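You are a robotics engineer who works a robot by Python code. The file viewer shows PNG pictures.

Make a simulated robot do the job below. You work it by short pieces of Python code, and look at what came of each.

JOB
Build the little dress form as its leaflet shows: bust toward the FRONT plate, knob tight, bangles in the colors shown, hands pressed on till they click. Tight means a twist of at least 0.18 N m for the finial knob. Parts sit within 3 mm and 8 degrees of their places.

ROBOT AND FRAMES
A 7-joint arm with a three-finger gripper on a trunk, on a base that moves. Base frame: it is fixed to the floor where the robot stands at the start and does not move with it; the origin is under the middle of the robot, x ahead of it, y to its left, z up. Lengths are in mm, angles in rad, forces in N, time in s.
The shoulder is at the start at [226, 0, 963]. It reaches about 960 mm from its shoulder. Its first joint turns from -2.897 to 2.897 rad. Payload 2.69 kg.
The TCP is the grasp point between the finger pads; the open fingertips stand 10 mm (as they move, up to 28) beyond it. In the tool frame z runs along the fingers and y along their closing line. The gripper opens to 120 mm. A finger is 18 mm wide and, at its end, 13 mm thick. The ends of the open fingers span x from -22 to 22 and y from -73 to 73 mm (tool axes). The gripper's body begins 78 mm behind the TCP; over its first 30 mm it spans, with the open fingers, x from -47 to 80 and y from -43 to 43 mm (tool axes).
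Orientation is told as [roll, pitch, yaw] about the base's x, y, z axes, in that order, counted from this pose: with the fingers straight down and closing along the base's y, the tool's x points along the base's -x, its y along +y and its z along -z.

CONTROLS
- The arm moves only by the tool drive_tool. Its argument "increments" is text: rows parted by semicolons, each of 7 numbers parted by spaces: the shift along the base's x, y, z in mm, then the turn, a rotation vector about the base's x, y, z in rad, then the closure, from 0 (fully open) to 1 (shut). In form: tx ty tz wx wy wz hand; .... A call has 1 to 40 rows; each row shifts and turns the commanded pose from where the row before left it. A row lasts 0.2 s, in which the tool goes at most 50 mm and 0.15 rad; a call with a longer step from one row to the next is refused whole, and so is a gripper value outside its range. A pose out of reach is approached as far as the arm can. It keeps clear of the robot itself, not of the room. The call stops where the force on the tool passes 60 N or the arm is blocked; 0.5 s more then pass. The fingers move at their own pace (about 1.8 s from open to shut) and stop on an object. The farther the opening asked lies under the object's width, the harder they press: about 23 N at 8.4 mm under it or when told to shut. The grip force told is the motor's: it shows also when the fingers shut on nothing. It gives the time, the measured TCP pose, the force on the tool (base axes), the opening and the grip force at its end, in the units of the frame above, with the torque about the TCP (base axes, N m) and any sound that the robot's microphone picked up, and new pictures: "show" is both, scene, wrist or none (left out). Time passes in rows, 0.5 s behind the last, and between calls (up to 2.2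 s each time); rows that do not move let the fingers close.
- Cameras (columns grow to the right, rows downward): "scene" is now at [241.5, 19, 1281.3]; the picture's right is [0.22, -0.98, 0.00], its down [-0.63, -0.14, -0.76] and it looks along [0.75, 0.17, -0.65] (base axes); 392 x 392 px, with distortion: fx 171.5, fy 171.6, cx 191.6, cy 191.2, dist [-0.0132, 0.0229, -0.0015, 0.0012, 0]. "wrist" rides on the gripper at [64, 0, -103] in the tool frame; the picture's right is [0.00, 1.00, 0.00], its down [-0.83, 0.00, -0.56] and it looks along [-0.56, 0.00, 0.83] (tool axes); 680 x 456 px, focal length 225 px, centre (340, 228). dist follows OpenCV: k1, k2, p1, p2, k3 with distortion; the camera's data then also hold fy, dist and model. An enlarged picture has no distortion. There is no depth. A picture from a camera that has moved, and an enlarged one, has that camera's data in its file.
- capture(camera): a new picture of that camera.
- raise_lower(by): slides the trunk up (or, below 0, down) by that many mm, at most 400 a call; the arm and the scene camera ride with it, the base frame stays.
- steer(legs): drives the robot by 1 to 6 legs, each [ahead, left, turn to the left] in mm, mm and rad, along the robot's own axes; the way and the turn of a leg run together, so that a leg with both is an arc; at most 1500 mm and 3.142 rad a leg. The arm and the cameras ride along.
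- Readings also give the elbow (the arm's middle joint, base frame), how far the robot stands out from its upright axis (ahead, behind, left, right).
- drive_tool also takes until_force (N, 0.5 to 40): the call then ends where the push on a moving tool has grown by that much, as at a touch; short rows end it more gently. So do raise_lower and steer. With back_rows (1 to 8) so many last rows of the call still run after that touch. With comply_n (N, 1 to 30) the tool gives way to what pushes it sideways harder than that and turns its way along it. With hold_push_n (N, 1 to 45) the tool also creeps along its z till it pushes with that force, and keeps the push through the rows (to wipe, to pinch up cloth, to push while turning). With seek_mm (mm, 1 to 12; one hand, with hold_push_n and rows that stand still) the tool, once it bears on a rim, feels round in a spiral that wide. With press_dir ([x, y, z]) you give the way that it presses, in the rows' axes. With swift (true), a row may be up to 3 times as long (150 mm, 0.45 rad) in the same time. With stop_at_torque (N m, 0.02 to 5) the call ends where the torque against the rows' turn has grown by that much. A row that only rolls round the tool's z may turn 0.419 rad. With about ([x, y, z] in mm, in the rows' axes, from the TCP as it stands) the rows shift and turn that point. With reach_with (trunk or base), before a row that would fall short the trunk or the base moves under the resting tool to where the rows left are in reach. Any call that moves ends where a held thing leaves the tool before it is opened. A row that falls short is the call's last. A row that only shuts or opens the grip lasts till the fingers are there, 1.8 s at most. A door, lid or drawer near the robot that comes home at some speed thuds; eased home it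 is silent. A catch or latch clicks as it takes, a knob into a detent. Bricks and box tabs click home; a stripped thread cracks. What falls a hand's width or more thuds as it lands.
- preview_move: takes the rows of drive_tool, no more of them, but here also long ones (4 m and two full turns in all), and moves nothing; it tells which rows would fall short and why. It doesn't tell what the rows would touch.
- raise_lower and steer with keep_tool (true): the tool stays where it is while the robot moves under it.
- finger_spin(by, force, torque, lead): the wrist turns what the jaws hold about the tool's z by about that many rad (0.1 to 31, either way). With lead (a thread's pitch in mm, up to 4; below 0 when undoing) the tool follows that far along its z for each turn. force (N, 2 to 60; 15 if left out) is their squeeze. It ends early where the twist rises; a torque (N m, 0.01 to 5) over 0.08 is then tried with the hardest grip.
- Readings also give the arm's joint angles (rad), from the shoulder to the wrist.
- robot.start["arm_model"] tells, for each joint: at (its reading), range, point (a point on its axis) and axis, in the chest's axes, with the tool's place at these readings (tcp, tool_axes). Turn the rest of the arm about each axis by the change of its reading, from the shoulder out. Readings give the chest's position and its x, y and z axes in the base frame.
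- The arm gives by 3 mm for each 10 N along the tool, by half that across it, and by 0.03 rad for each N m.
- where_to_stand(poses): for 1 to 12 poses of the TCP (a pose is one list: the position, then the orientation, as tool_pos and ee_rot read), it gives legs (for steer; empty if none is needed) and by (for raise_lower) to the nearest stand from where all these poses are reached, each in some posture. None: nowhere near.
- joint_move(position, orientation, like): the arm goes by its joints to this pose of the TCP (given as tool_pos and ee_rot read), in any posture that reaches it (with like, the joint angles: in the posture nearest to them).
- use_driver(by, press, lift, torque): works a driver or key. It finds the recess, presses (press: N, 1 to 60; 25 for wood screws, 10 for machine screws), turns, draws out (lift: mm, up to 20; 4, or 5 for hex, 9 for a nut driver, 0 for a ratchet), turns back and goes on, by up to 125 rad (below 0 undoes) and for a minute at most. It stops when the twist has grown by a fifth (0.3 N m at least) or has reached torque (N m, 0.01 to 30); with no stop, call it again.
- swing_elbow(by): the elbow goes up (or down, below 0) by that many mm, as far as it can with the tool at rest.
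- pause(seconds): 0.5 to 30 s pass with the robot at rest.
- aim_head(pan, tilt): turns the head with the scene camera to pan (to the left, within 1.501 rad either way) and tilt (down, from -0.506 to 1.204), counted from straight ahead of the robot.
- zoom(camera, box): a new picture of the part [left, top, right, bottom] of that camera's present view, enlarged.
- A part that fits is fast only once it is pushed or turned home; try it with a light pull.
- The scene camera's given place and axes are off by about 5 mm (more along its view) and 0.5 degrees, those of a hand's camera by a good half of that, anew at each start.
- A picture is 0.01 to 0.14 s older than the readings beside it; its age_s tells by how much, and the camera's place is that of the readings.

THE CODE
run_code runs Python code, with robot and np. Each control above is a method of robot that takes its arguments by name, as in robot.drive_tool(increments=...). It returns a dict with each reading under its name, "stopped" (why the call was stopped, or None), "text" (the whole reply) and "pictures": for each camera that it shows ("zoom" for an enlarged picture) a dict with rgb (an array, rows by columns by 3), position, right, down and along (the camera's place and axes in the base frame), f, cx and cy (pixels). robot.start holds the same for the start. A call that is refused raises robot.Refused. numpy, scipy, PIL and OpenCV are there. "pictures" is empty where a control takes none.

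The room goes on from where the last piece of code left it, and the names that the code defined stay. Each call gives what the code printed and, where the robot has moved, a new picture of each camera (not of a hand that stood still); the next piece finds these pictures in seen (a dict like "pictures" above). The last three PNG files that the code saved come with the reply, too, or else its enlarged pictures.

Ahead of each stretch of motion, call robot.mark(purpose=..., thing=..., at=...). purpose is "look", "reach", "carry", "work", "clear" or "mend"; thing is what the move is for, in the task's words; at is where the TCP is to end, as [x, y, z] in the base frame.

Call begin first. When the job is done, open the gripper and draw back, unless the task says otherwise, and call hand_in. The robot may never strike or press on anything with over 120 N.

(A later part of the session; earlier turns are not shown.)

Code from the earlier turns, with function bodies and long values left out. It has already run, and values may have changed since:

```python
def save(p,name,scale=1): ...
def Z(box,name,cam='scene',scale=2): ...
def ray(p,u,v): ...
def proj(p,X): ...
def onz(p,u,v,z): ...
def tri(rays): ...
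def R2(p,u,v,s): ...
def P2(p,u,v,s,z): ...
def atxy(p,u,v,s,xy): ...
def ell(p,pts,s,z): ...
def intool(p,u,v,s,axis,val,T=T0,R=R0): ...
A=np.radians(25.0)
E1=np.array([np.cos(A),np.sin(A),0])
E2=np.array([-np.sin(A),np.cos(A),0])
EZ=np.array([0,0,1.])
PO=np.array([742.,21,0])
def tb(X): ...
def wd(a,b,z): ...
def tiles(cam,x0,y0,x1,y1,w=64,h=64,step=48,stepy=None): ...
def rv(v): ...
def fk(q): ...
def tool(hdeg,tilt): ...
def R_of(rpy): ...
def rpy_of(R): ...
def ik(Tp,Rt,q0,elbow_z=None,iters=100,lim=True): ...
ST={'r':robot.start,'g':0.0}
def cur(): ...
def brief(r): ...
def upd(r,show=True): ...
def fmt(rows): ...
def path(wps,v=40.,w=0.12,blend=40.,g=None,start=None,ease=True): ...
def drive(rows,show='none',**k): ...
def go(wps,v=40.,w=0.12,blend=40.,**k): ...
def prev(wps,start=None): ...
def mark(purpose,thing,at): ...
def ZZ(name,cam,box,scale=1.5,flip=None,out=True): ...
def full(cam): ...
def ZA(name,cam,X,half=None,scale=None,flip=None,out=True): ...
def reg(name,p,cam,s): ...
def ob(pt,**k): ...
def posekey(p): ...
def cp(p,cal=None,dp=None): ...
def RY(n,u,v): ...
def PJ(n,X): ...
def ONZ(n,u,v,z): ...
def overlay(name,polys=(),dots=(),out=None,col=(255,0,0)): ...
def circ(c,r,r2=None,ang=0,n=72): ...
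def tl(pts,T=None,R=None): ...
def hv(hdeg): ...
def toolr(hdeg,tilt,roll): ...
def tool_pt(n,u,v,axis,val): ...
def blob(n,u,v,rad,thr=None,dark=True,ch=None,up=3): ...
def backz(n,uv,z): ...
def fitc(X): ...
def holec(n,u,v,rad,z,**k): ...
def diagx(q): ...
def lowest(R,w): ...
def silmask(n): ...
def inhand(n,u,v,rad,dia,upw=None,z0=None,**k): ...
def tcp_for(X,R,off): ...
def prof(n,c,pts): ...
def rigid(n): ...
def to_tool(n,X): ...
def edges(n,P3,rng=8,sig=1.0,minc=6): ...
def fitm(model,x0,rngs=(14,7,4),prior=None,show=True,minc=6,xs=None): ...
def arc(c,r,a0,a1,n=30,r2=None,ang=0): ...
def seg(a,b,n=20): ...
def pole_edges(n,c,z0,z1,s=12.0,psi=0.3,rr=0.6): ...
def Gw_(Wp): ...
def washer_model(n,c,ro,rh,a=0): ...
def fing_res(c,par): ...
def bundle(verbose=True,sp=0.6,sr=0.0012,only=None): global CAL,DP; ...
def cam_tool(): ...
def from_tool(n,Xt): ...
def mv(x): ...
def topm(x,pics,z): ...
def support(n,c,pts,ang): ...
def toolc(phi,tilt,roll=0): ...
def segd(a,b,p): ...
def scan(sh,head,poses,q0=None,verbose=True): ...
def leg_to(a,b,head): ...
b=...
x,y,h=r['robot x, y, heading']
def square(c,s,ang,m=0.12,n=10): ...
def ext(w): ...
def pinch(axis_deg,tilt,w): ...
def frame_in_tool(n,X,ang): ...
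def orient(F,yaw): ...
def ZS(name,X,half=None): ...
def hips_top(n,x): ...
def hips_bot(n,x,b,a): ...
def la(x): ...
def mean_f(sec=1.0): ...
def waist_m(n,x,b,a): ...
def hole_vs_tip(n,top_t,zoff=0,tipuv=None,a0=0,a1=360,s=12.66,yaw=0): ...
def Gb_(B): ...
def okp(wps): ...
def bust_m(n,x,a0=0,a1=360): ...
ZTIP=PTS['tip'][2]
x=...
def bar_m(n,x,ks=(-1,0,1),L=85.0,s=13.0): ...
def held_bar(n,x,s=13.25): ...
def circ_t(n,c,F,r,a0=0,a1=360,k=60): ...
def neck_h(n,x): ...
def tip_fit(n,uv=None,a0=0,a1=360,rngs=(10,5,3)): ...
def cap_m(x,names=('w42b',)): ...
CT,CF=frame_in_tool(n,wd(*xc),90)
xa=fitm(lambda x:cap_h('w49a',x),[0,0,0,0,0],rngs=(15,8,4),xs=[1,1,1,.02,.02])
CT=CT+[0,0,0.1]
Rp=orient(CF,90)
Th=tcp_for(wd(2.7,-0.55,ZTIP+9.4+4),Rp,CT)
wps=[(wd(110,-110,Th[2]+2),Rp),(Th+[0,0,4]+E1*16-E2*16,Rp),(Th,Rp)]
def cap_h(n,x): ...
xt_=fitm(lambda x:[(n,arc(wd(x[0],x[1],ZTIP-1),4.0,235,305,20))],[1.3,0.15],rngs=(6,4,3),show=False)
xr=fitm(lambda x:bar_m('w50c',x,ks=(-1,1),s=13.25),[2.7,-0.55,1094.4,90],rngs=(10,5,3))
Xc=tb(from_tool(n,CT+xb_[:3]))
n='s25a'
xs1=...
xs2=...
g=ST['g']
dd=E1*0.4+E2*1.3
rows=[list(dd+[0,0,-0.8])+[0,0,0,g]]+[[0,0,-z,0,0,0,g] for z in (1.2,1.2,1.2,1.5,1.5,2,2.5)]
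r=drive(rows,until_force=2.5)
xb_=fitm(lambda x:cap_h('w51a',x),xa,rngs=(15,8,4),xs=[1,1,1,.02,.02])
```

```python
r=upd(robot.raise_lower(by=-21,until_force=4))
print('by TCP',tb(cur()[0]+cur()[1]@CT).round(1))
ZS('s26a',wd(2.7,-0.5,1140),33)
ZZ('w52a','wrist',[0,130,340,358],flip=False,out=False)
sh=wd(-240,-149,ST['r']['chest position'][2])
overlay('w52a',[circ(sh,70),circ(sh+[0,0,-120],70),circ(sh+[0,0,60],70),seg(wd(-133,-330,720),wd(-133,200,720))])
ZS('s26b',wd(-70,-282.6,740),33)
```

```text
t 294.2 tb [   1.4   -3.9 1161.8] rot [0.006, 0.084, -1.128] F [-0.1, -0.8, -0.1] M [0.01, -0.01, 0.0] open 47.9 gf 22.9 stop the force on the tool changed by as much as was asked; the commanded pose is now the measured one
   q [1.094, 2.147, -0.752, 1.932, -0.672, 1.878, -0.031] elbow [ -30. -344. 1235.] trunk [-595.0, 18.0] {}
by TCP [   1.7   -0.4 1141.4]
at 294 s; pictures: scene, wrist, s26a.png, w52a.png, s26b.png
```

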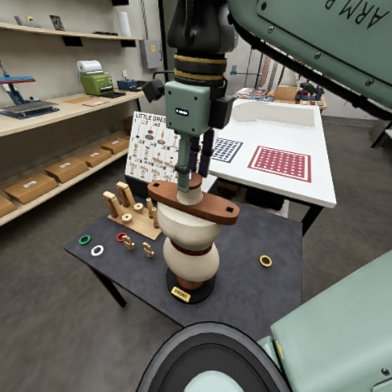

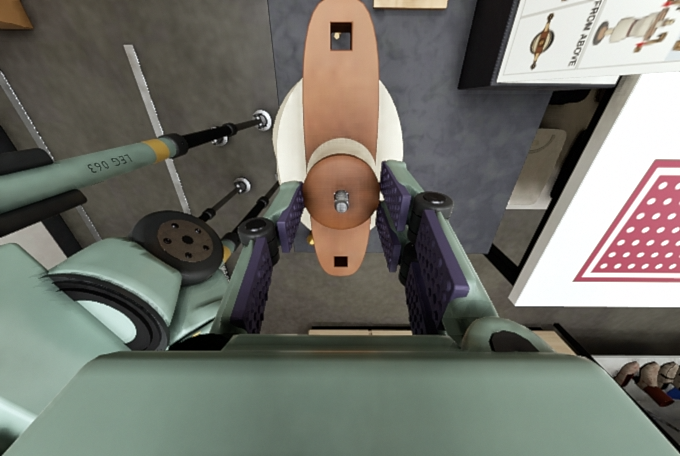

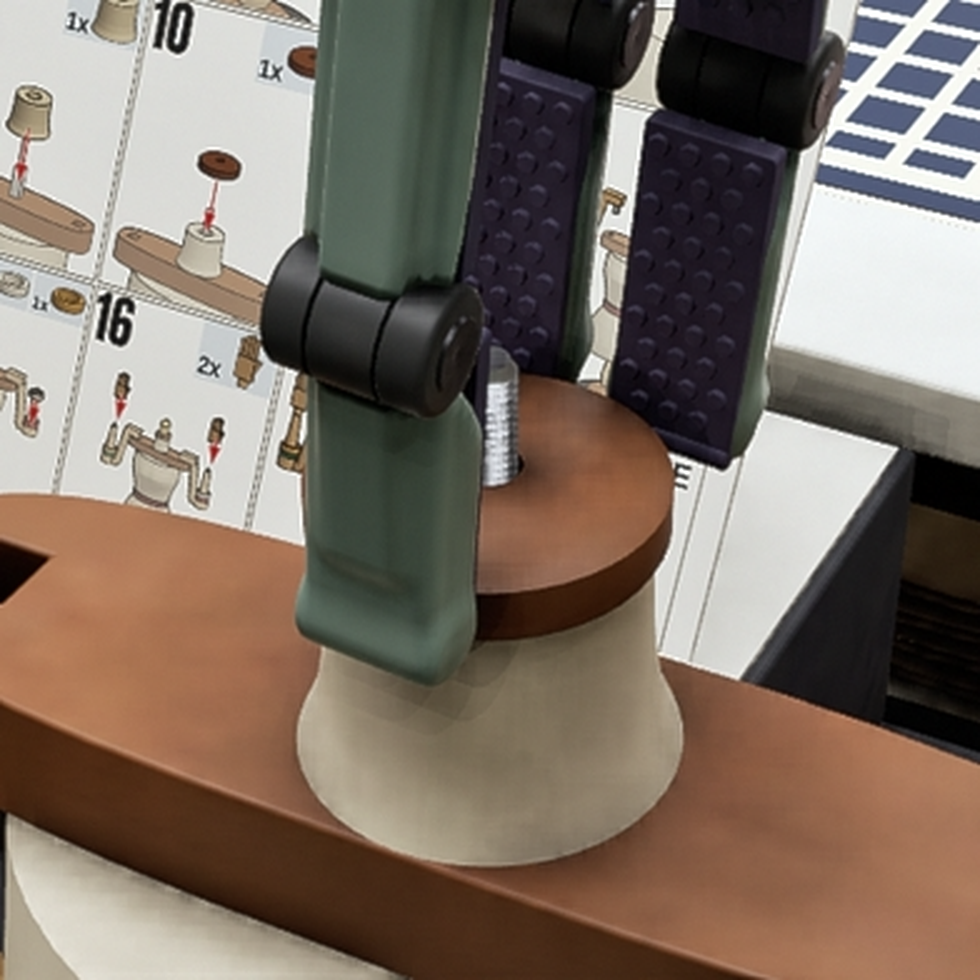

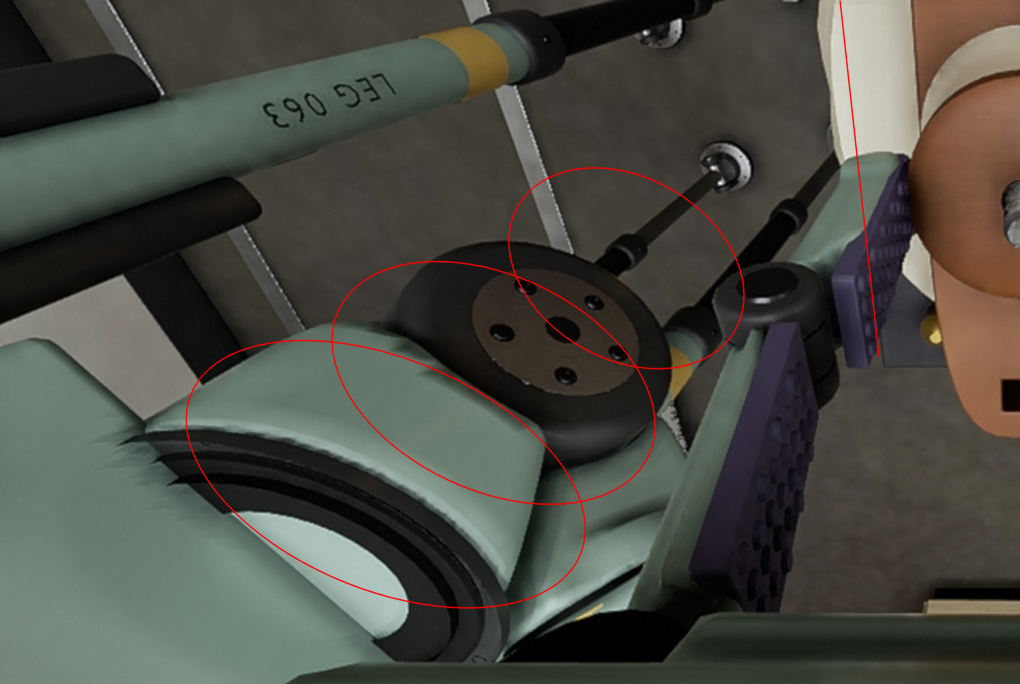

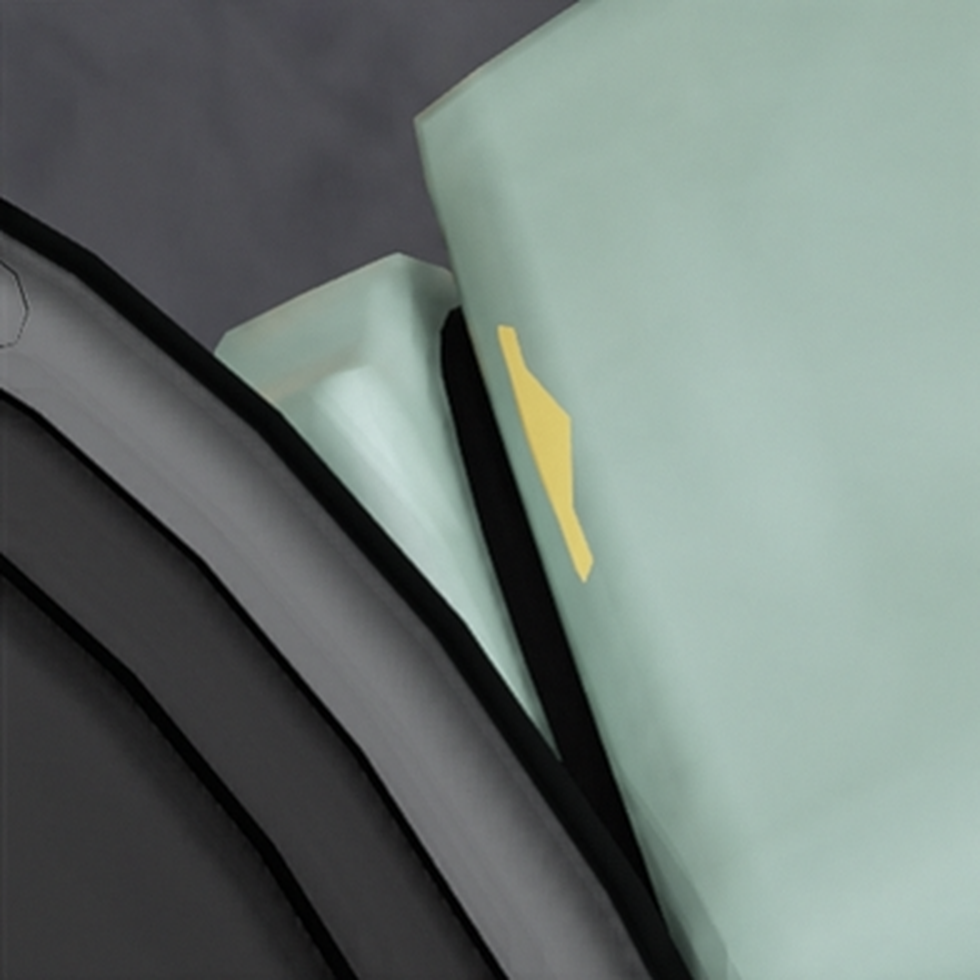

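```python
q=np.array(ST['r']['joint angles'])
for sh_ in ((-270,-70),(-285,-30),(-270,0),(-250,20)):
    print(sh_, 'pole',np.hypot(sh_[0]-2.7,sh_[1]).round(0),'knob',np.hypot(sh_[0]+70,sh_[1]+282.6).round(0))
    scan(sh_,10,[('hover',wd(2.7,-0.5,1194),toolc(90,0),1036),('mid',wd(-40,-200,1050),toolc(60,0),1036),('pre',wd(-70,-282.6,830),toolc(30,0),950),('grip950',wd(-70,-282.6,752),toolc(30,0),950),('grip1036',wd(-70,-282.6,752),toolc(30,0),1036)],q0=q)
ZS('s26c',wd(110,340,790),33)
```

```text
(-270, -70) pole 282.0 knob 292.0
  hover err 0.0 margin 0.00 j6 [ 1.18  2.14 -0.76  1.87 -0.69  2.01 -0.24] elbow [ -95. -301. 1253.] pole dist 0
  mid err 0.0 margin 0.22 j6 [ 2.01  1.93 -0.88  2.28 -0.83  1.79 -0.38] elbow [-328. -395. 1185.] pole dist 204
  pre err 0.0 margin 0.13 j4 [ 2.26  1.78 -1.24  2.44 -1.19  1.62 -0.13] elbow [-414. -391. 1035.] pole dist 281
  grip950 err 0.0 margin 0.07 j4 [ 2.25  1.71 -1.48  2.5  -1.41  1.51 -0.1 ] elbow [-412. -398. 1005.] pole dist 281
  grip1036 err 0.0 margin 0.07 j4 [ 2.23  1.57 -1.74  2.49 -1.71  1.47 -0.08] elbow [-408. -404. 1029.] pole dist 281
(-285, -30) pole 289.0 knob 332.0
  hover err 0.0 margin 0.00 j6 [ 1.31  2.15 -0.78  1.86 -0.71  2.01 -0.4 ] elbow [-141. -281. 1253.] pole dist 0
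  mid err 0.0 margin 0.21 j6 [ 2.04  1.94 -0.96  2.2  -0.9   1.79 -0.51] elbow [-352. -353. 1185.] pole dist 204
  pre err 0.0 margin 0.24 j4 [ 2.25  1.78 -1.29  2.32 -1.23  1.62 -0.23] elbow [-423. -353. 1034.] pole dist 289
  grip950 err 0.0 margin 0.19 j4 [ 2.24  1.71 -1.51  2.38 -1.43  1.51 -0.21] elbow [-423. -360. 1004.] pole dist 289
  grip1036 err 0.0 margin 0.19 j4 [ 2.22  1.58 -1.73  2.37 -1.68  1.46 -0.19] elbow [-419. -366. 1032.] pole dist 289
(-270, 0) pole 273.0 knob 346.0
  hover err 0.0 margin 0.00 j6 [ 1.45  2.14 -0.74  1.89 -0.67  2.01 -0.48] elbow [-162. -269. 1252.] pole dist 0
  mid err 0.0 margin 0.21 j6 [ 2.14  1.94 -0.97  2.19 -0.91  1.79 -0.63] elbow [-368. -315. 1185.] pole dist 204
  pre err 0.0 margin 0.29 j4 [ 2.31  1.78 -1.31  2.28 -1.24  1.63 -0.34] elbow [-429. -314. 1034.] pole dist 273
  grip950 err 0.0 margin 0.23 j4 [ 2.31  1.71 -1.51  2.33 -1.43  1.51 -0.32] elbow [-429. -320. 1003.] pole dist 273
  grip1036 err 0.0 margin 0.24 j4 [ 2.29  1.55 -1.71  2.33 -1.68  1.48 -0.31] elbow [-427. -326. 1024.] pole dist 273
(-250, 20) pole 253.0 knob 352.0
  hover err 0.0 margin 0.00 j6 [ 1.56  2.13 -0.69  1.93 -0.63  2.01 -0.53] elbow [-175. -261. 1251.] pole dist 0
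  mid err 0.0 margin 0.21 j6 [ 2.23  1.94 -0.97  2.19 -0.91  1.79 -0.72] elbow [-377. -284. 1185.] pole dist 204
  pre err 0.0 margin 0.30 j4 [ 2.38  1.78 -1.32  2.26 -1.25  1.63 -0.43] elbow [-430. -282. 1034.] pole dist 254
  grip950 err 0.0 margin 0.25 j4 [ 2.38  1.71 -1.52  2.31 -1.43  1.51 -0.41] elbow [-431. -288. 1003.] pole dist 254
  grip1036 err 0.0 margin 0.26 j4 [ 2.36  1.55 -1.71  2.31 -1.68  1.48 -0.4 ] elbow [-430. -294. 1024.] pole dist 254
at 294 s; pictures: s26c.png
```

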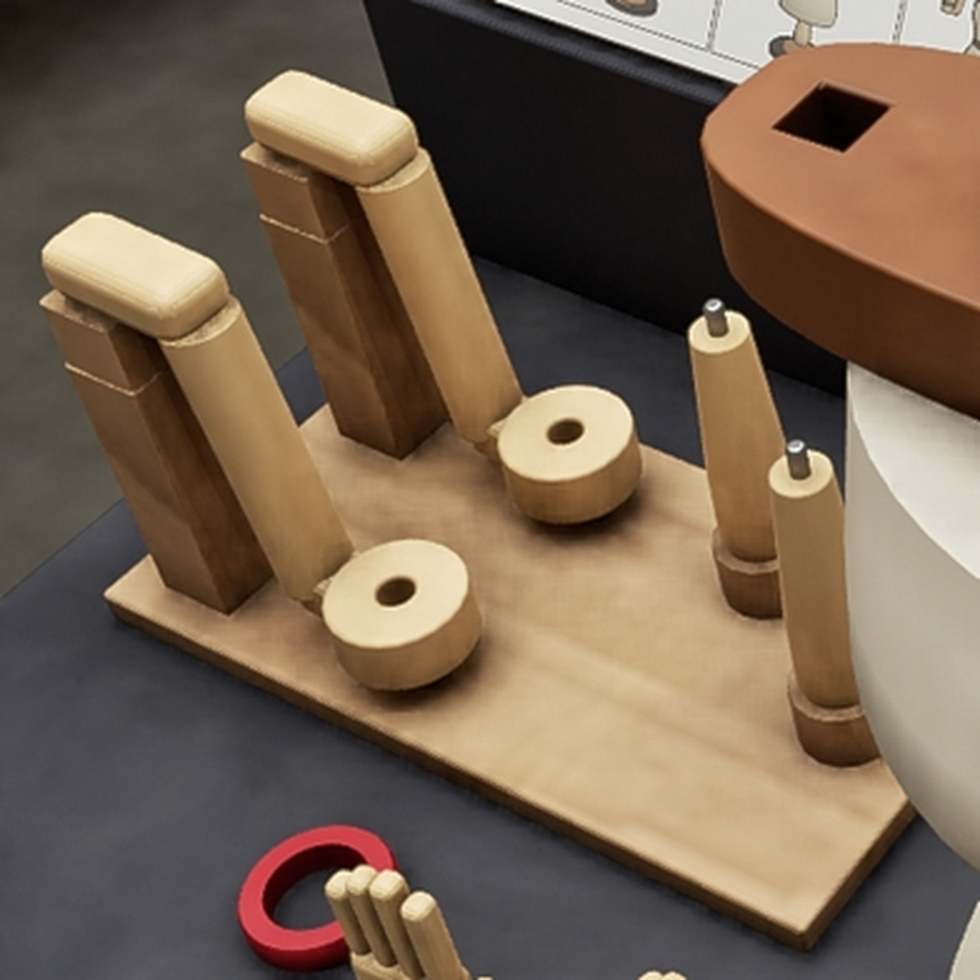

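```python
T,R=cur(); g=ST['g']
Rk=toolc(30,0)
disp=E1*(-22)+E2*155
Tpre=wd(-70,-282.6,850)
wps=[(wd(2,-50,1190),None,0.45),(wd(-15,-250,1120),toolc(70,3),0.5),(Tpre-disp,Rk,0.54)]
okp(wps)
mark('clear','cap (step 10)',wps[0][0])
r=drive([[0,0,-1.0,0,0,0,g],[0,0,0,0,0,0,0.45]]); assert r['opening']>62
mark('reach','knob (step 11)',Tpre)
r=go(wps,v=44,blend=50)
ZS('s27a',wd(2.7,-0.5,1140),33); ZS('s27b',wd(-70,-282.6,740),33)
x,y,h=ST['r']['robot x, y, heading']; b=tb([x,y,0]); print(b,np.degrees(h-A))
leg,_=leg_to(b[0]-22,b[1]+155,np.degrees(h-A)); print(leg)
```

```text
would fall short: row 2, 3 (row 2: the arm would meet the robot's body; short by 174.0 mm and 0.279 rad; another posture of the arm reaches the last pose; with reach_with the robot looks for a place from which the rows are in reach)
Traceback (most recent call last):
  File "code141", line 7, in <module>
    okp(wps)
    ~~~^^^^^
  File "code101", line 5, in okp
    t=prev(wps)['text']; assert 'every row is in reach' in t
                                ^^^^^^^^^^^^^^^^^^^^^^^^^^^^
AssertionError
at 294 s; pictures: scene, wrist
```

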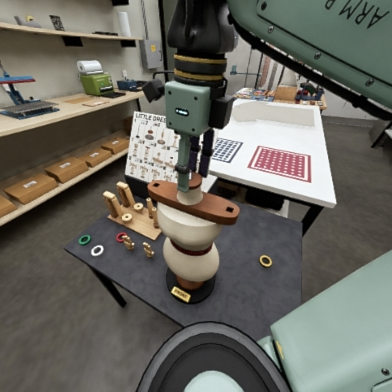

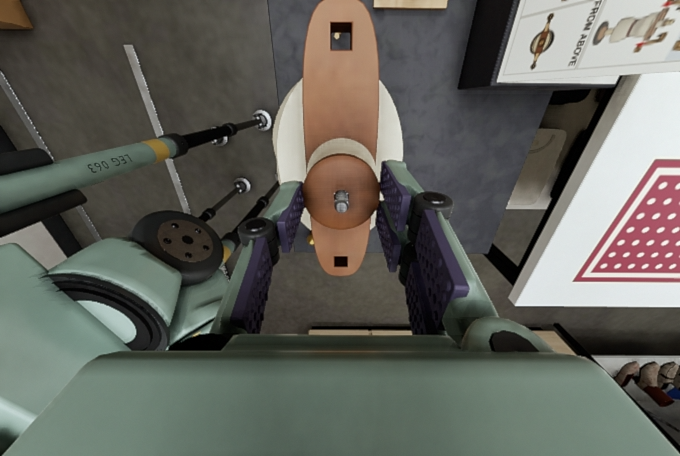

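```python
x,y,h=ST['r']['robot x, y, heading']; b=tb([x,y,0]); hd=np.degrees(h-A); print(b,hd)
def base_for(sh,head): return np.array(sh)-226*np.array([np.cos(np.radians(head)),np.sin(np.radians(head))])
def before_move(X,R,bn,head):
    "pose now that rides to (X,R) when the base goes to bn, head"
    x,y,h=ST['r']['robot x, y, heading']; Q=rv(EZ*(h-(A+np.radians(head))))
    return Q@(np.array(X)-wd(bn[0],bn[1],0))+[x,y,0],Q@R
HEAD=-15; bn=base_for((-262,0),HEAD); print(bn)
Rk=toolc(45,0); Tpre=wd(-70,-282.6,850)
Tb,Rb_=before_move(Tpre,Rk,bn,HEAD); print(tb(Tb),rpy_of(Rb_))
wps=[(wd(6,-50,1190),None,0.45),(wd(70,-230,1110),toolc(80,4),0.5),(Tb,Rb_,0.54)]
prev(wps)
scan((-262,0),HEAD,[('pre',Tpre,Rk,1018),('grip',wd(-70,-282.6,750),Rk,1018),('mid',wd(-10,-200,1100),toolc(50,0),1036),('hover',wd(2.7,-0.5,1190),toolc(60,0),1036)],q0=q)
print(leg_to(bn[0],bn[1],HEAD))
```

```text
[-457.809 -207.79     0.   ] 15.04974987964454
[-480.299   58.493]
[  68.145 -297.579  850.   ] [ 0.     0.    -1.395]
every row is in reach
  pre err 0.0 margin 0.23 j4 [ 1.9   1.73 -1.42  2.33 -1.36  1.57 -0.6 ] elbow [-430. -314. 1079.] pole dist 265
  grip err 0.0 margin 0.22 j4 [ 1.88  1.58 -1.68  2.35 -1.64  1.49 -0.58] elbow [-428. -321. 1018.] pole dist 265
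  mid err 0.0 margin 0.14 j6 [ 1.61  2.01 -0.93  2.03 -0.87  1.87 -0.46] elbow [-330. -311. 1208.] pole dist 200
  hover err 0.0 margin 0.00 j6 [ 1.02  2.13 -0.72  1.92 -0.66  2.    0.06] elbow [-158. -273. 1249.] pole dist 0
([-22.633208879390242, 269.36938706210407, -0.524467074800567], array([ 47.424, 262.989]))
at 294 s; pictures: scene, wrist
```

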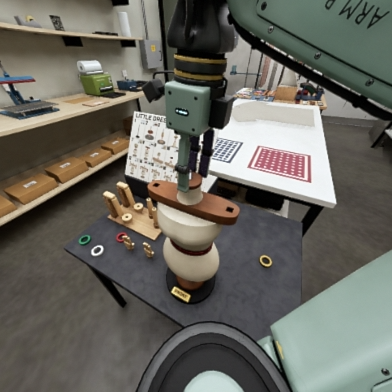

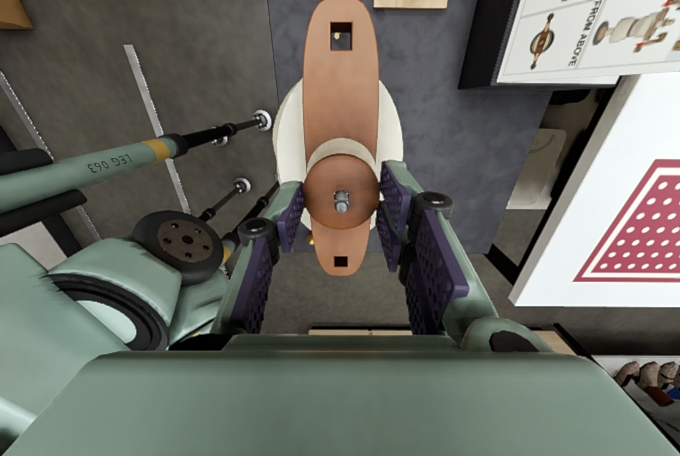

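```python
g=ST['g']
mark('clear','cap (step 10)',wps[0][0])
r=drive([[0,0,-1.0,0,0,0,g],[0,0,0,0,0,0,0.45]]); assert r['opening']>62
mark('reach','knob (step 11)',Tpre)
r=go(wps,v=44,blend=50)
ZS('s27a',wd(2.7,-0.5,1140),33)
leg,_=leg_to(bn[0],bn[1],HEAD)
r=upd(robot.steer(legs=[leg]))
x,y,h=ST['r']['robot x, y, heading']; print(tb([x,y,0]),np.degrees(h-A),tb(r['chest position']))
ZA('w53a','wrist',wd(-70,-282.6,742),57,flip=False)
ZS('s28a',wd(-70,-282.6,742),33)
```

```text
t 295.2 tb [   2.4   -3.3 1160.6] rot [0.006, 0.084, -1.128] F [-0.1, 0.0, -0.1] M [-0.01, 0.03, -0.01] open 66.7 gf 0.1 stop None
   q [1.094, 2.145, -0.754, 1.936, -0.672, 1.876, -0.031] elbow [ -30. -345. 1233.] trunk [-595.0, 18.0] {"joints allow a turn about the tool's z of": [2.967, -3.142]}
t 298.6 tb [  67.4 -298.2  849.4] rot [0.0, 0.004, -1.393] F [-0.2, -0.2, 0.3] M [0.0, -0.01, 0.01] open 54.8 gf 0.0 stop None
   q [1.897, 1.695, -1.415, 2.328, -1.37, 1.595, -0.604] elbow [-227. -507. 1066.] trunk [-595.0, 18.0] {"joints allow a turn about the tool's z of": [2.269, -2.443]}
t 301.3 tb [ -74.3 -293.8  850.7] rot [-0.002, 0.002, -1.926] F [-1.3, 0.2, -0.5] M [0.04, 0.0, 0.02] open 55.6 gf 0.1 stop None
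   q [1.897, 1.695, -1.414, 2.33, -1.37, 1.595, -0.602] elbow [-433. -323. 1069.] trunk [-595.0, 18.0] {}
[-480.806   52.628    0.   ] -15.488900600828336 [-361.083   18.096 1018.1  ]
at 301 s; pictures: scene, wrist, s27a.png, w53a.png, s28a.png
```

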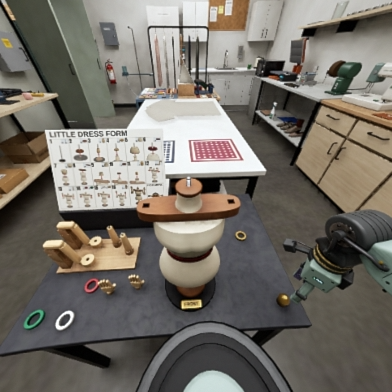

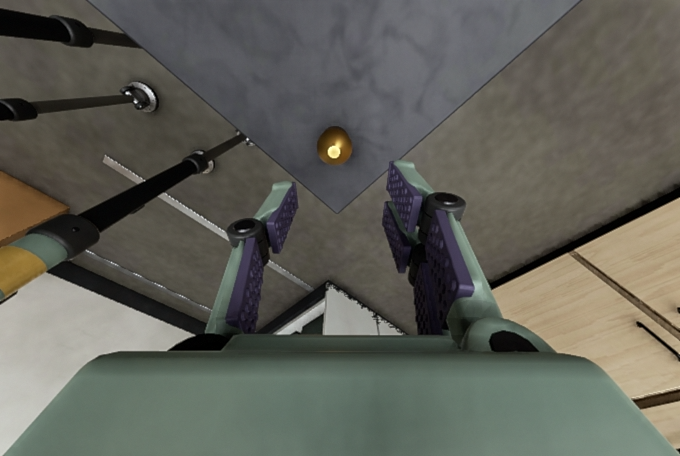

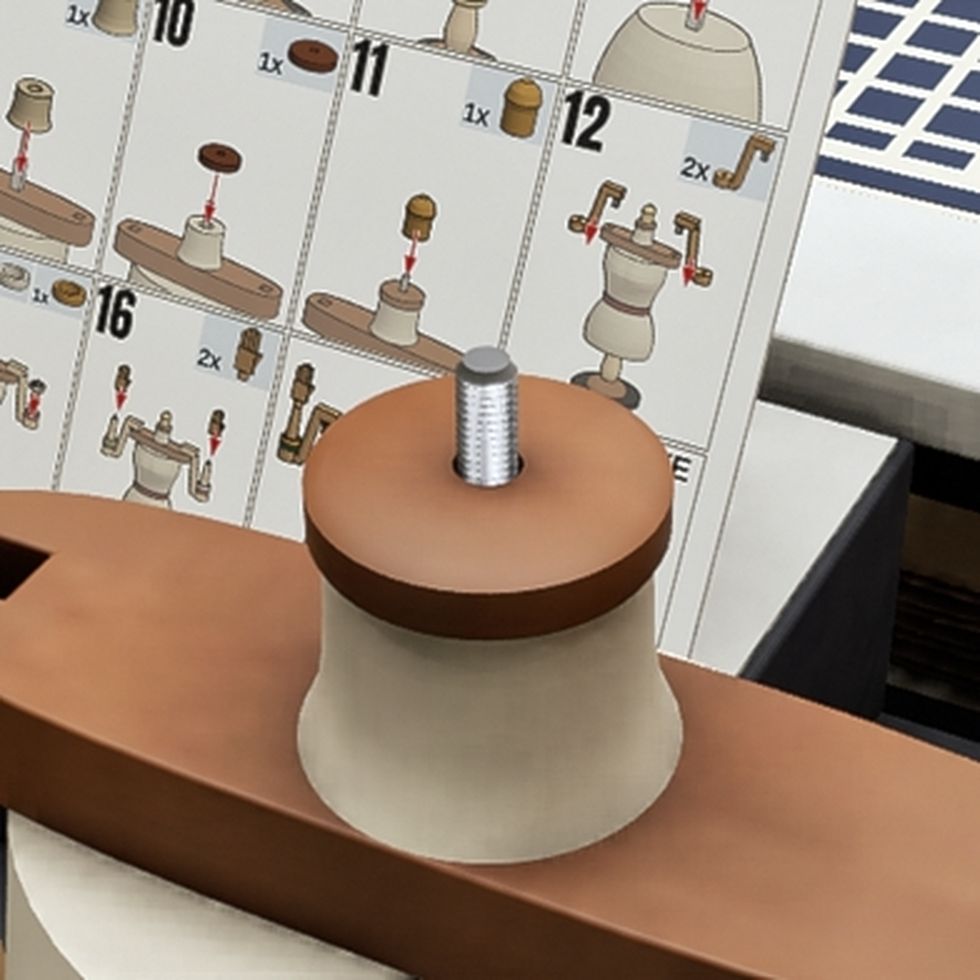

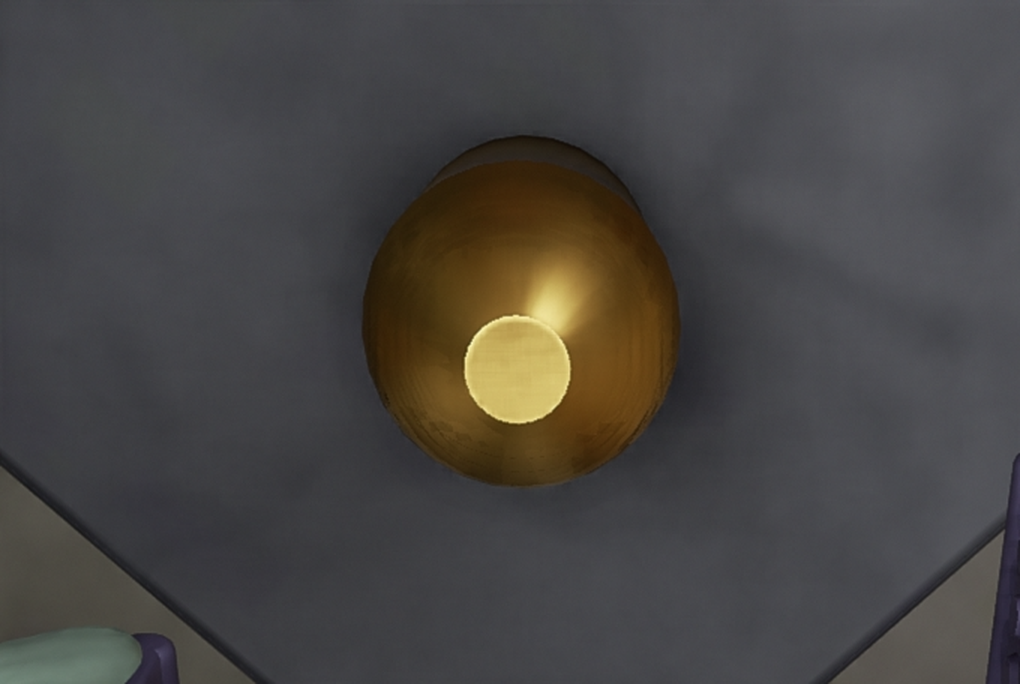

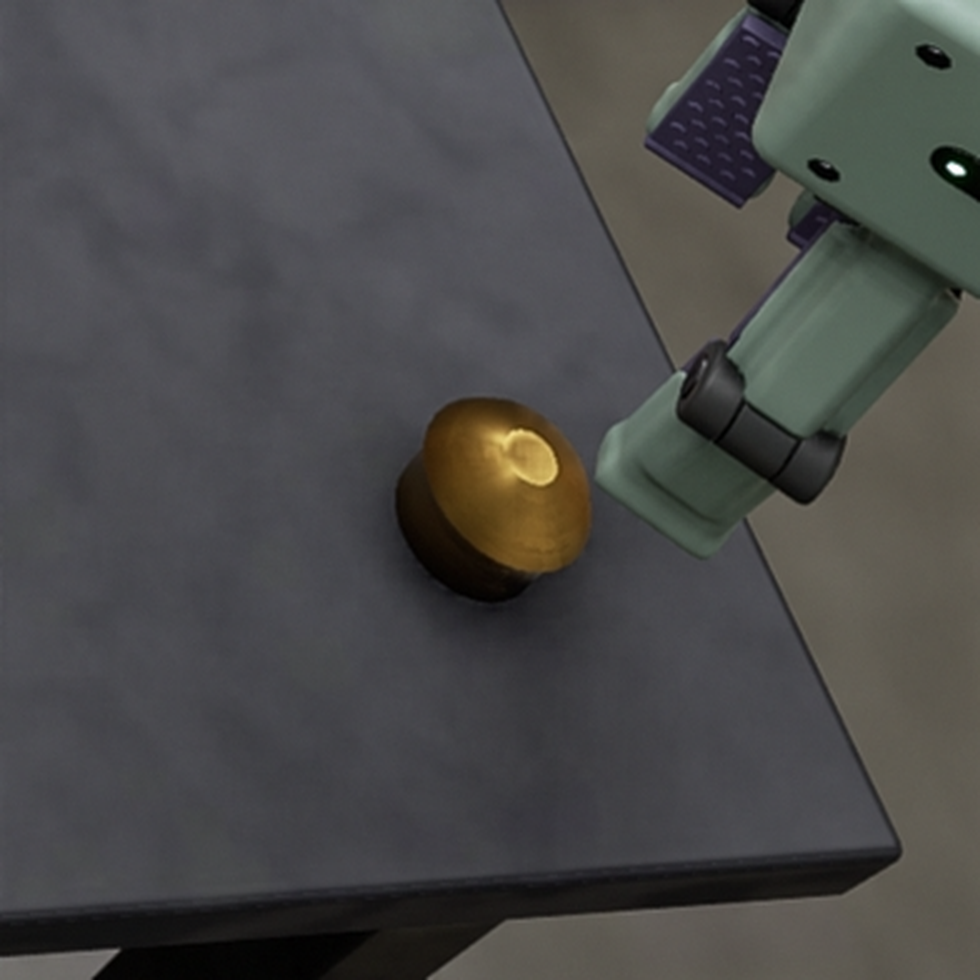

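```python
def ang_to(n,c): o=tb(cp(n)['position'])-c; return np.degrees(np.arctan2(o[1],o[0]))
k0=tb(ONZ('w53a',517,369,759.3)); k1=tb(ONZ('s28a',529,458,759.3)); print(k0,k1)
aw=ang_to('w53a',k0); as_=ang_to('s28a',k1); print(aw,as_)
def knob_m(x):
    a,b,a2,b2,z1,r1,z2,r2,r3=x; out=[]
    for n,(u,v),an in (('w53a',(a,b),aw),('s28a',(a2,b2),as_)):
        out+=[(n,circ(wd(u,v,z1),r1,n=40)),(n,arc(wd(u,v,z2),r2,an-100,an+100,50)),(n,arc(wd(u,v,720.6),r3,an-45,an+45,25))]
    return out
xk=fitm(knob_m,[k0[0],k0[1],k1[0],k1[1],759.3,4.8,745,15.5,13.5],rngs=(25,14,7,4),minc=3)
```

```text
[ -70.138 -282.991  759.3  ] [ -69.986 -282.425  759.3  ]
38.6306288721513 120.96425045248141
fit [ -70.03 -283.    -70.1  -282.4   759.97    5.02  745.84   15.91   13.95] sd [0.05 0.04 0.07 0.1  0.23 0.02 0.23 0.03 0.07] med res 0.23 n 218
at 301 s; pictures: w53a.png, s28a.png
```

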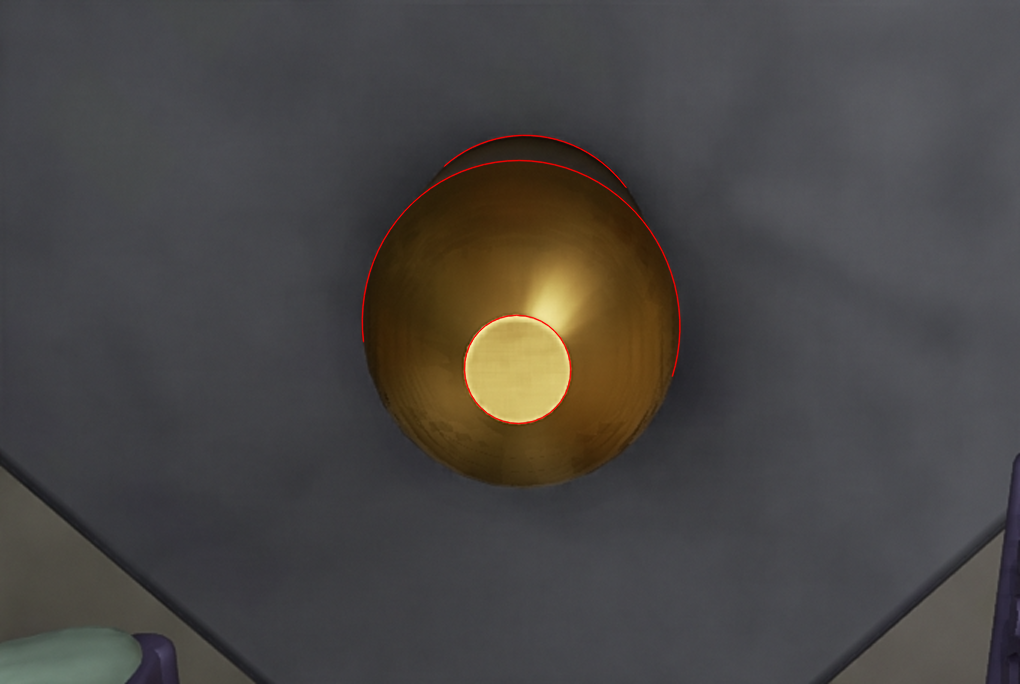

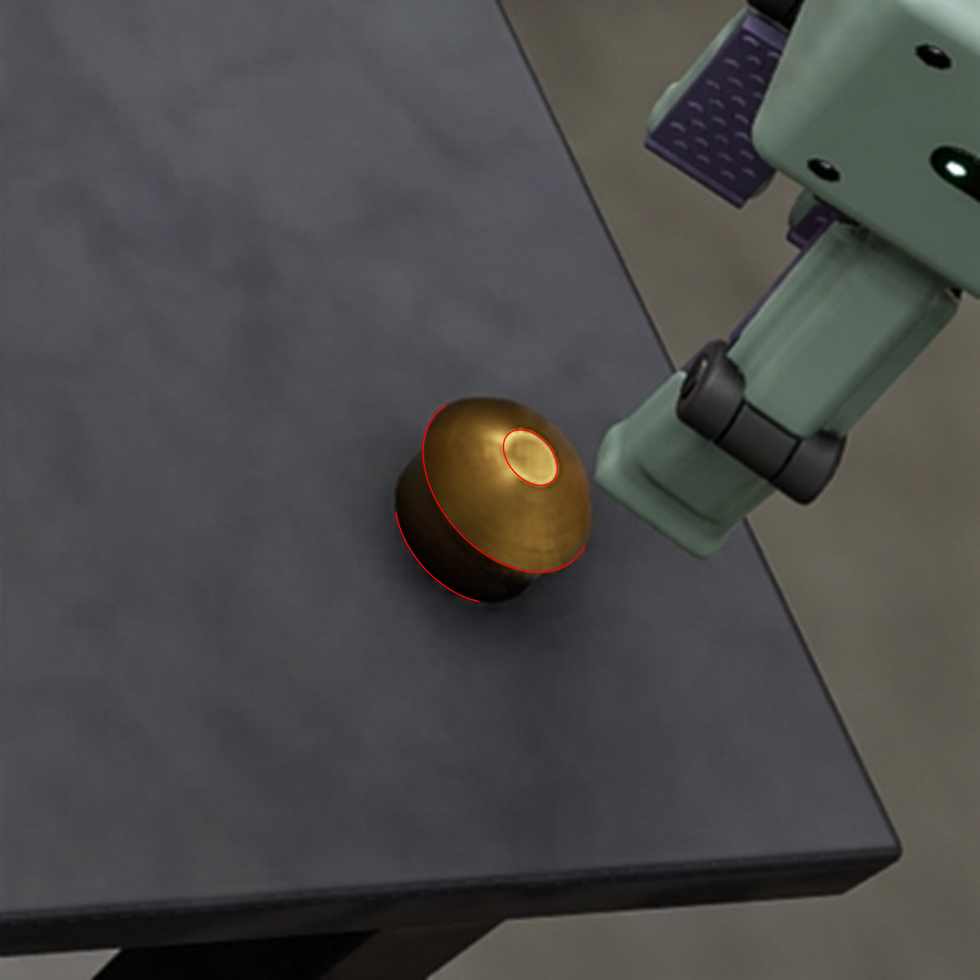

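```python
Rk=toolc(45,0); Tg=wd(-70.05,-282.8,749.6)
T,R=cur(); off=T-from_tool('w53a',[0,0,0]); print(tb(PO+off))
mark('reach','knob (step 11)',Tg)
r=go([(Tg+[0,0,45],Rk,0.56),(Tg,Rk,0.6)],v=28,blend=25)
def knob_w(n,x): 
    an=ang_to(n,np.array([x[0],x[1],0])); return [(n,circ(wd(x[0],x[1],x[2]),5.02,n=40)),(n,arc(wd(x[0],x[1],x[2]-14.13),15.91,an-85,an+85,50)),(n,arc(wd(x[0],x[1],x[2]-39.4),13.95,an-60,an+60,25))]
ZA('w54a','wrist',wd(-70,-282.6,742),70,flip=False,out=False)
xk1=fitm(lambda x:knob_w('w54a',x),[-70.05,-282.8,760],rngs=(30,14,7,4),minc=3)
print(to_tool('w54a',wd(*xk1)),to_tool('w54a',wd(*xk1)-[0,0,14.13]))
```

```text
[-1.675  0.056  0.242]
t 303.2 tb [ -70.6 -280.6  749. ] rot [0.003, -0.001, -1.916] F [-0.6, -0.8, -0.5] M [-0.01, 0.01, 0.0] open 47.8 gf 0.0 stop None
   q [1.866, 1.593, -1.689, 2.37, -1.642, 1.471, -0.552] elbow [-428. -330. 1022.] trunk [-595.0, 18.0] {"joints allow a turn about the tool's z of": [3.665, -2.443]}
fit [ -70.59 -282.32  759.59] sd [0.03 0.03 0.09] med res 0.4 n 106
[ -1.39   -0.535 -10.499] [-1.392 -0.584  3.631]
at 303 s; pictures: scene, wrist, w54a.png
```

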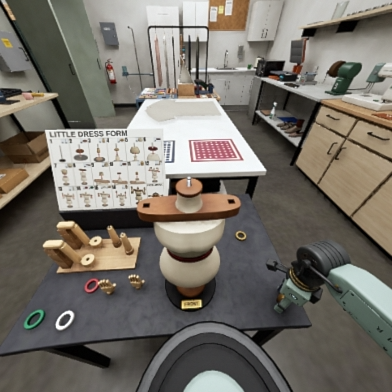

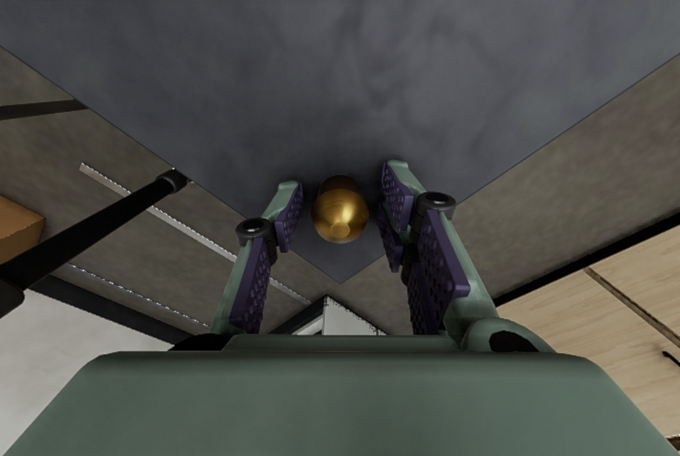

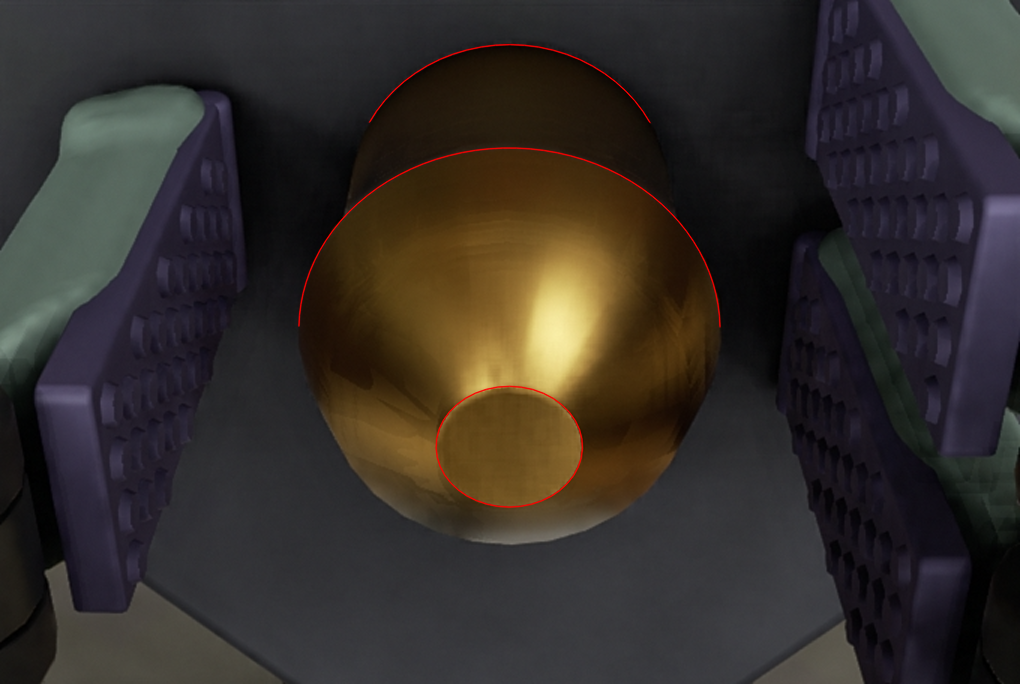

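```python
T,R=cur(); dd=R@np.array([-1.1,-0.6,0])
r=drive([list(dd)+[0,0,0,0.64],[0,0,0,0,0,0,0.68],[0,0,0,0,0,0,0.84]])
ZA('w55a','wrist',wd(-70,-282.6,742),70,flip=False,out=False)
xk1=fitm(lambda x:knob_w('w55a',x),list(xk1),rngs=(30,14,7,4),minc=3,show=False)
KT,KF=frame_in_tool('w55a',wd(*xk1),45); print(KT,KF)
assert r['gripper_force']>18
mark('carry','knob (step 11)',wd(2.7,-0.55,1186))
r=upd(robot.raise_lower(by=18))
ZA('w55b','wrist',cur()[0],70,flip=False,out=False)
def knob_h(n,x):
    F=rv([x[3],x[4],0])@KF; c=KT+x[:3]
    return [(n,circ_t(n,c,F,5.02,k=40)),(n,circ_t(n,c-F[:,2]*14.13,F,15.91,-85,85,50)),(n,circ_t(n,c-F[:,2]*39.4,F,13.95,-60,60,25))]
xa=fitm(lambda x:knob_h('w55a',x),[0,0,0,0,0],rngs=(15,8,4),xs=[1,1,1,.02,.02],minc=3)
xb_=fitm(lambda x:knob_h('w55b',x),xa,rngs=(15,8,4),xs=[1,1,1,.02,.02],minc=3)
print(xa.round(3),xb_.round(3))
```

```text
t 304.3 tb [ -71.5 -282.7  749.8] rot [0.003, -0.001, -1.916] F [0.0, -0.4, 0.4] M [0.05, -0.03, -0.02] open 29.9 gf 20.6 stop None
   q [1.871, 1.593, -1.689, 2.37, -1.642, 1.471, -0.555] elbow [-430. -327. 1024.] trunk [-595.0, 18.0] {'mean force': [-0.18, 0.02, -0.12], "joints allow a turn about the tool's z of": [3.665, -2.443]}
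fit [ -70.47 -282.83  759.53] sd [0.03 0.04 0.09] med res 0.43 n 100
[  0.104   0.379 -10.357] [[ 1.     0.006 -0.001]
 [ 0.006 -1.     0.004]
 [-0.001 -0.004 -1.   ]]
t 305.3 tb [ -71.2 -282.6  766.6] rot [0.001, -0.001, -1.919] F [-0.6, 0.7, -0.4] M [0.0, 0.0, 0.02] open 29.9 gf 20.9 stop None
   q [1.871, 1.585, -1.688, 2.37, -1.648, 1.478, -0.557] elbow [-428. -330. 1040.] trunk [-613.0, 0.0] {}
fit [-0.05 -0.    0.08 -0.    0.  ] sd [0.07 0.02 0.12 0.   0.  ] med res 0.44 n 100
fit [-0.24  0.    0.34 -0.    0.  ] sd [0.08 0.02 0.13 0.   0.  ] med res 0.41 n 89
[-0.05  -0.001  0.081 -0.001  0.001] [-0.236  0.005  0.344 -0.     0.004]
at 305 s; pictures: scene, wrist, w55a.png, w55b.png
```

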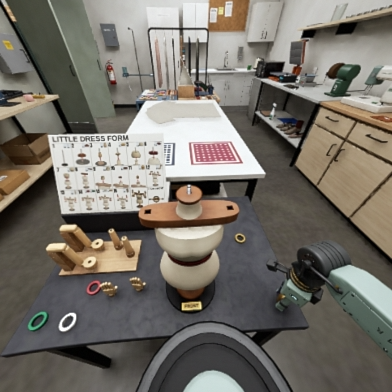

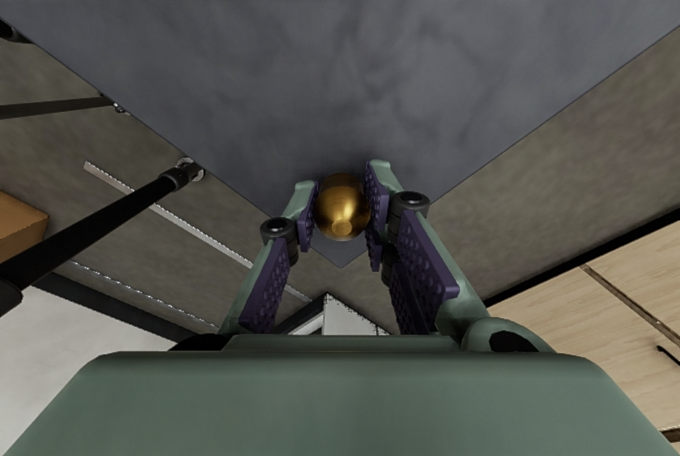

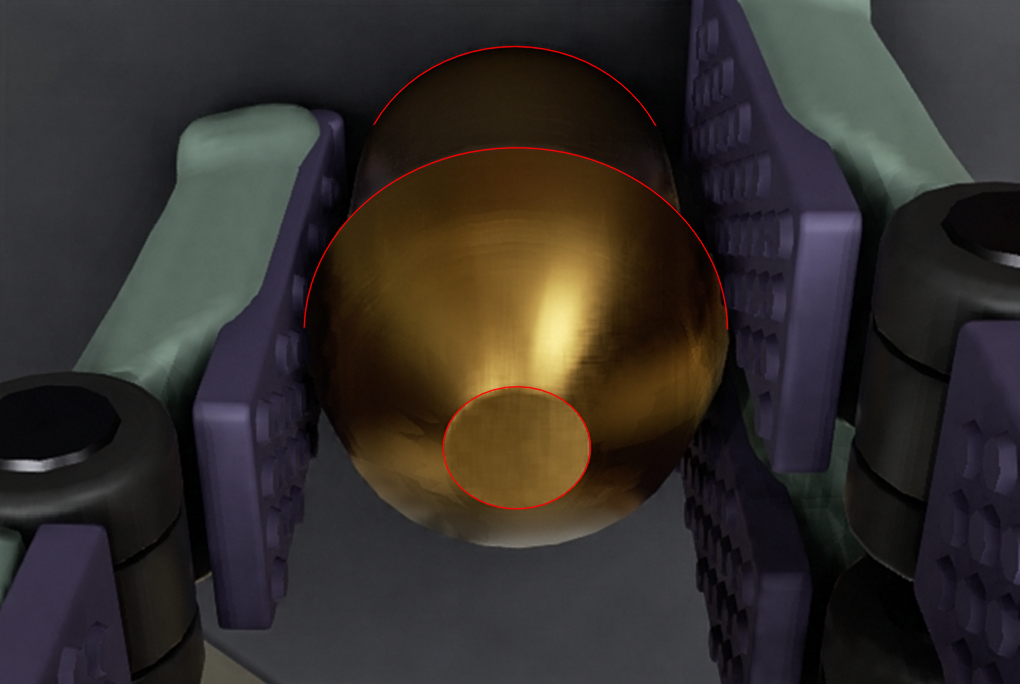

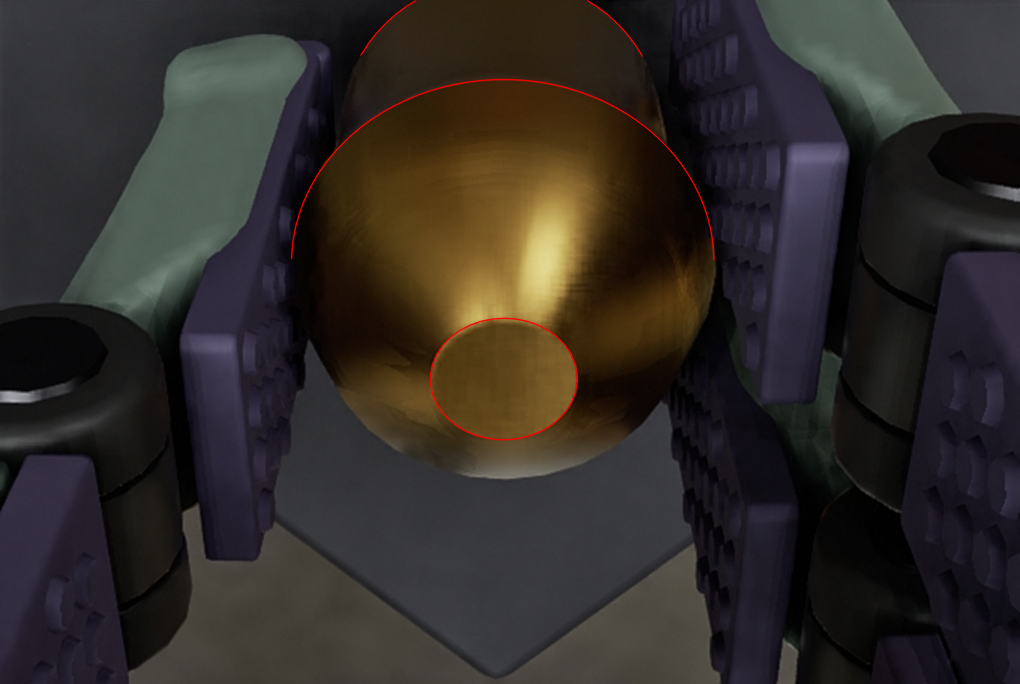

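```python
KT=KT+[-0.05,0,0.1]; KB=KT-KF[:,2]*39.4; print(KB)
Rp=toolc(45,0); Th=tcp_for(wd(2.7,-0.55,ZTIP+3),Rp,KB); print(tb(Th))
wps=[(wd(-25,-200,1130),Rp),(Th+[0,0,3]-E2*60,Rp),(Th,Rp)]
okp(wps+[(Th-[0,0,22],Rp)])
r=go(wps,v=40,blend=55)
ZA('w56a','wrist',cur()[0]+cur()[1]@[0,0,25],80,flip=False,out=False)
xb_=fitm(lambda x:knob_h('w56a',x),xa,rngs=(15,8,4),xs=[1,1,1,.02,.02],minc=3); print(xb_.round(3))
ZA('w56b','wrist',wd(2.7,-0.55,1094),190,flip=False,out=False)
xr=fitm(lambda x:bar_m('w56b',x,ks=(-1,1),s=13.25),[2.7,-0.55,1094.9,90.5],rngs=(12,6,3))
ZS('s29a',wd(2.7,-0.5,1160),33)
print('bottom by TCP',tb(cur()[0]+cur()[1]@KB).round(1),'cam',tb(from_tool('w56a',KB)).round(1))
```

```text
[ 0.096  0.223 29.143]
[   2.475   -0.46  1190.007]
would fall short: row 2, 3 (row 2: the arm would meet the robot's body; short by 142.0 mm and 0.0 rad; another posture of the arm reaches the last pose; with reach_with the robot looks for a place from which the rows are in reach)
Traceback (most recent call last):
  File "code147", line 5, in <module>
    okp(wps+[(Th-[0,0,22],Rp)])
    ~~~^^^^^^^^^^^^^^^^^^^^^^^^
  File "code101", line 5, in okp
    t=prev(wps)['text']; assert 'every row is in reach' in t
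                                ^^^^^^^^^^^^^^^^^^^^^^^^^^^^
AssertionError
at 305 s; pictures: scene, wrist
```

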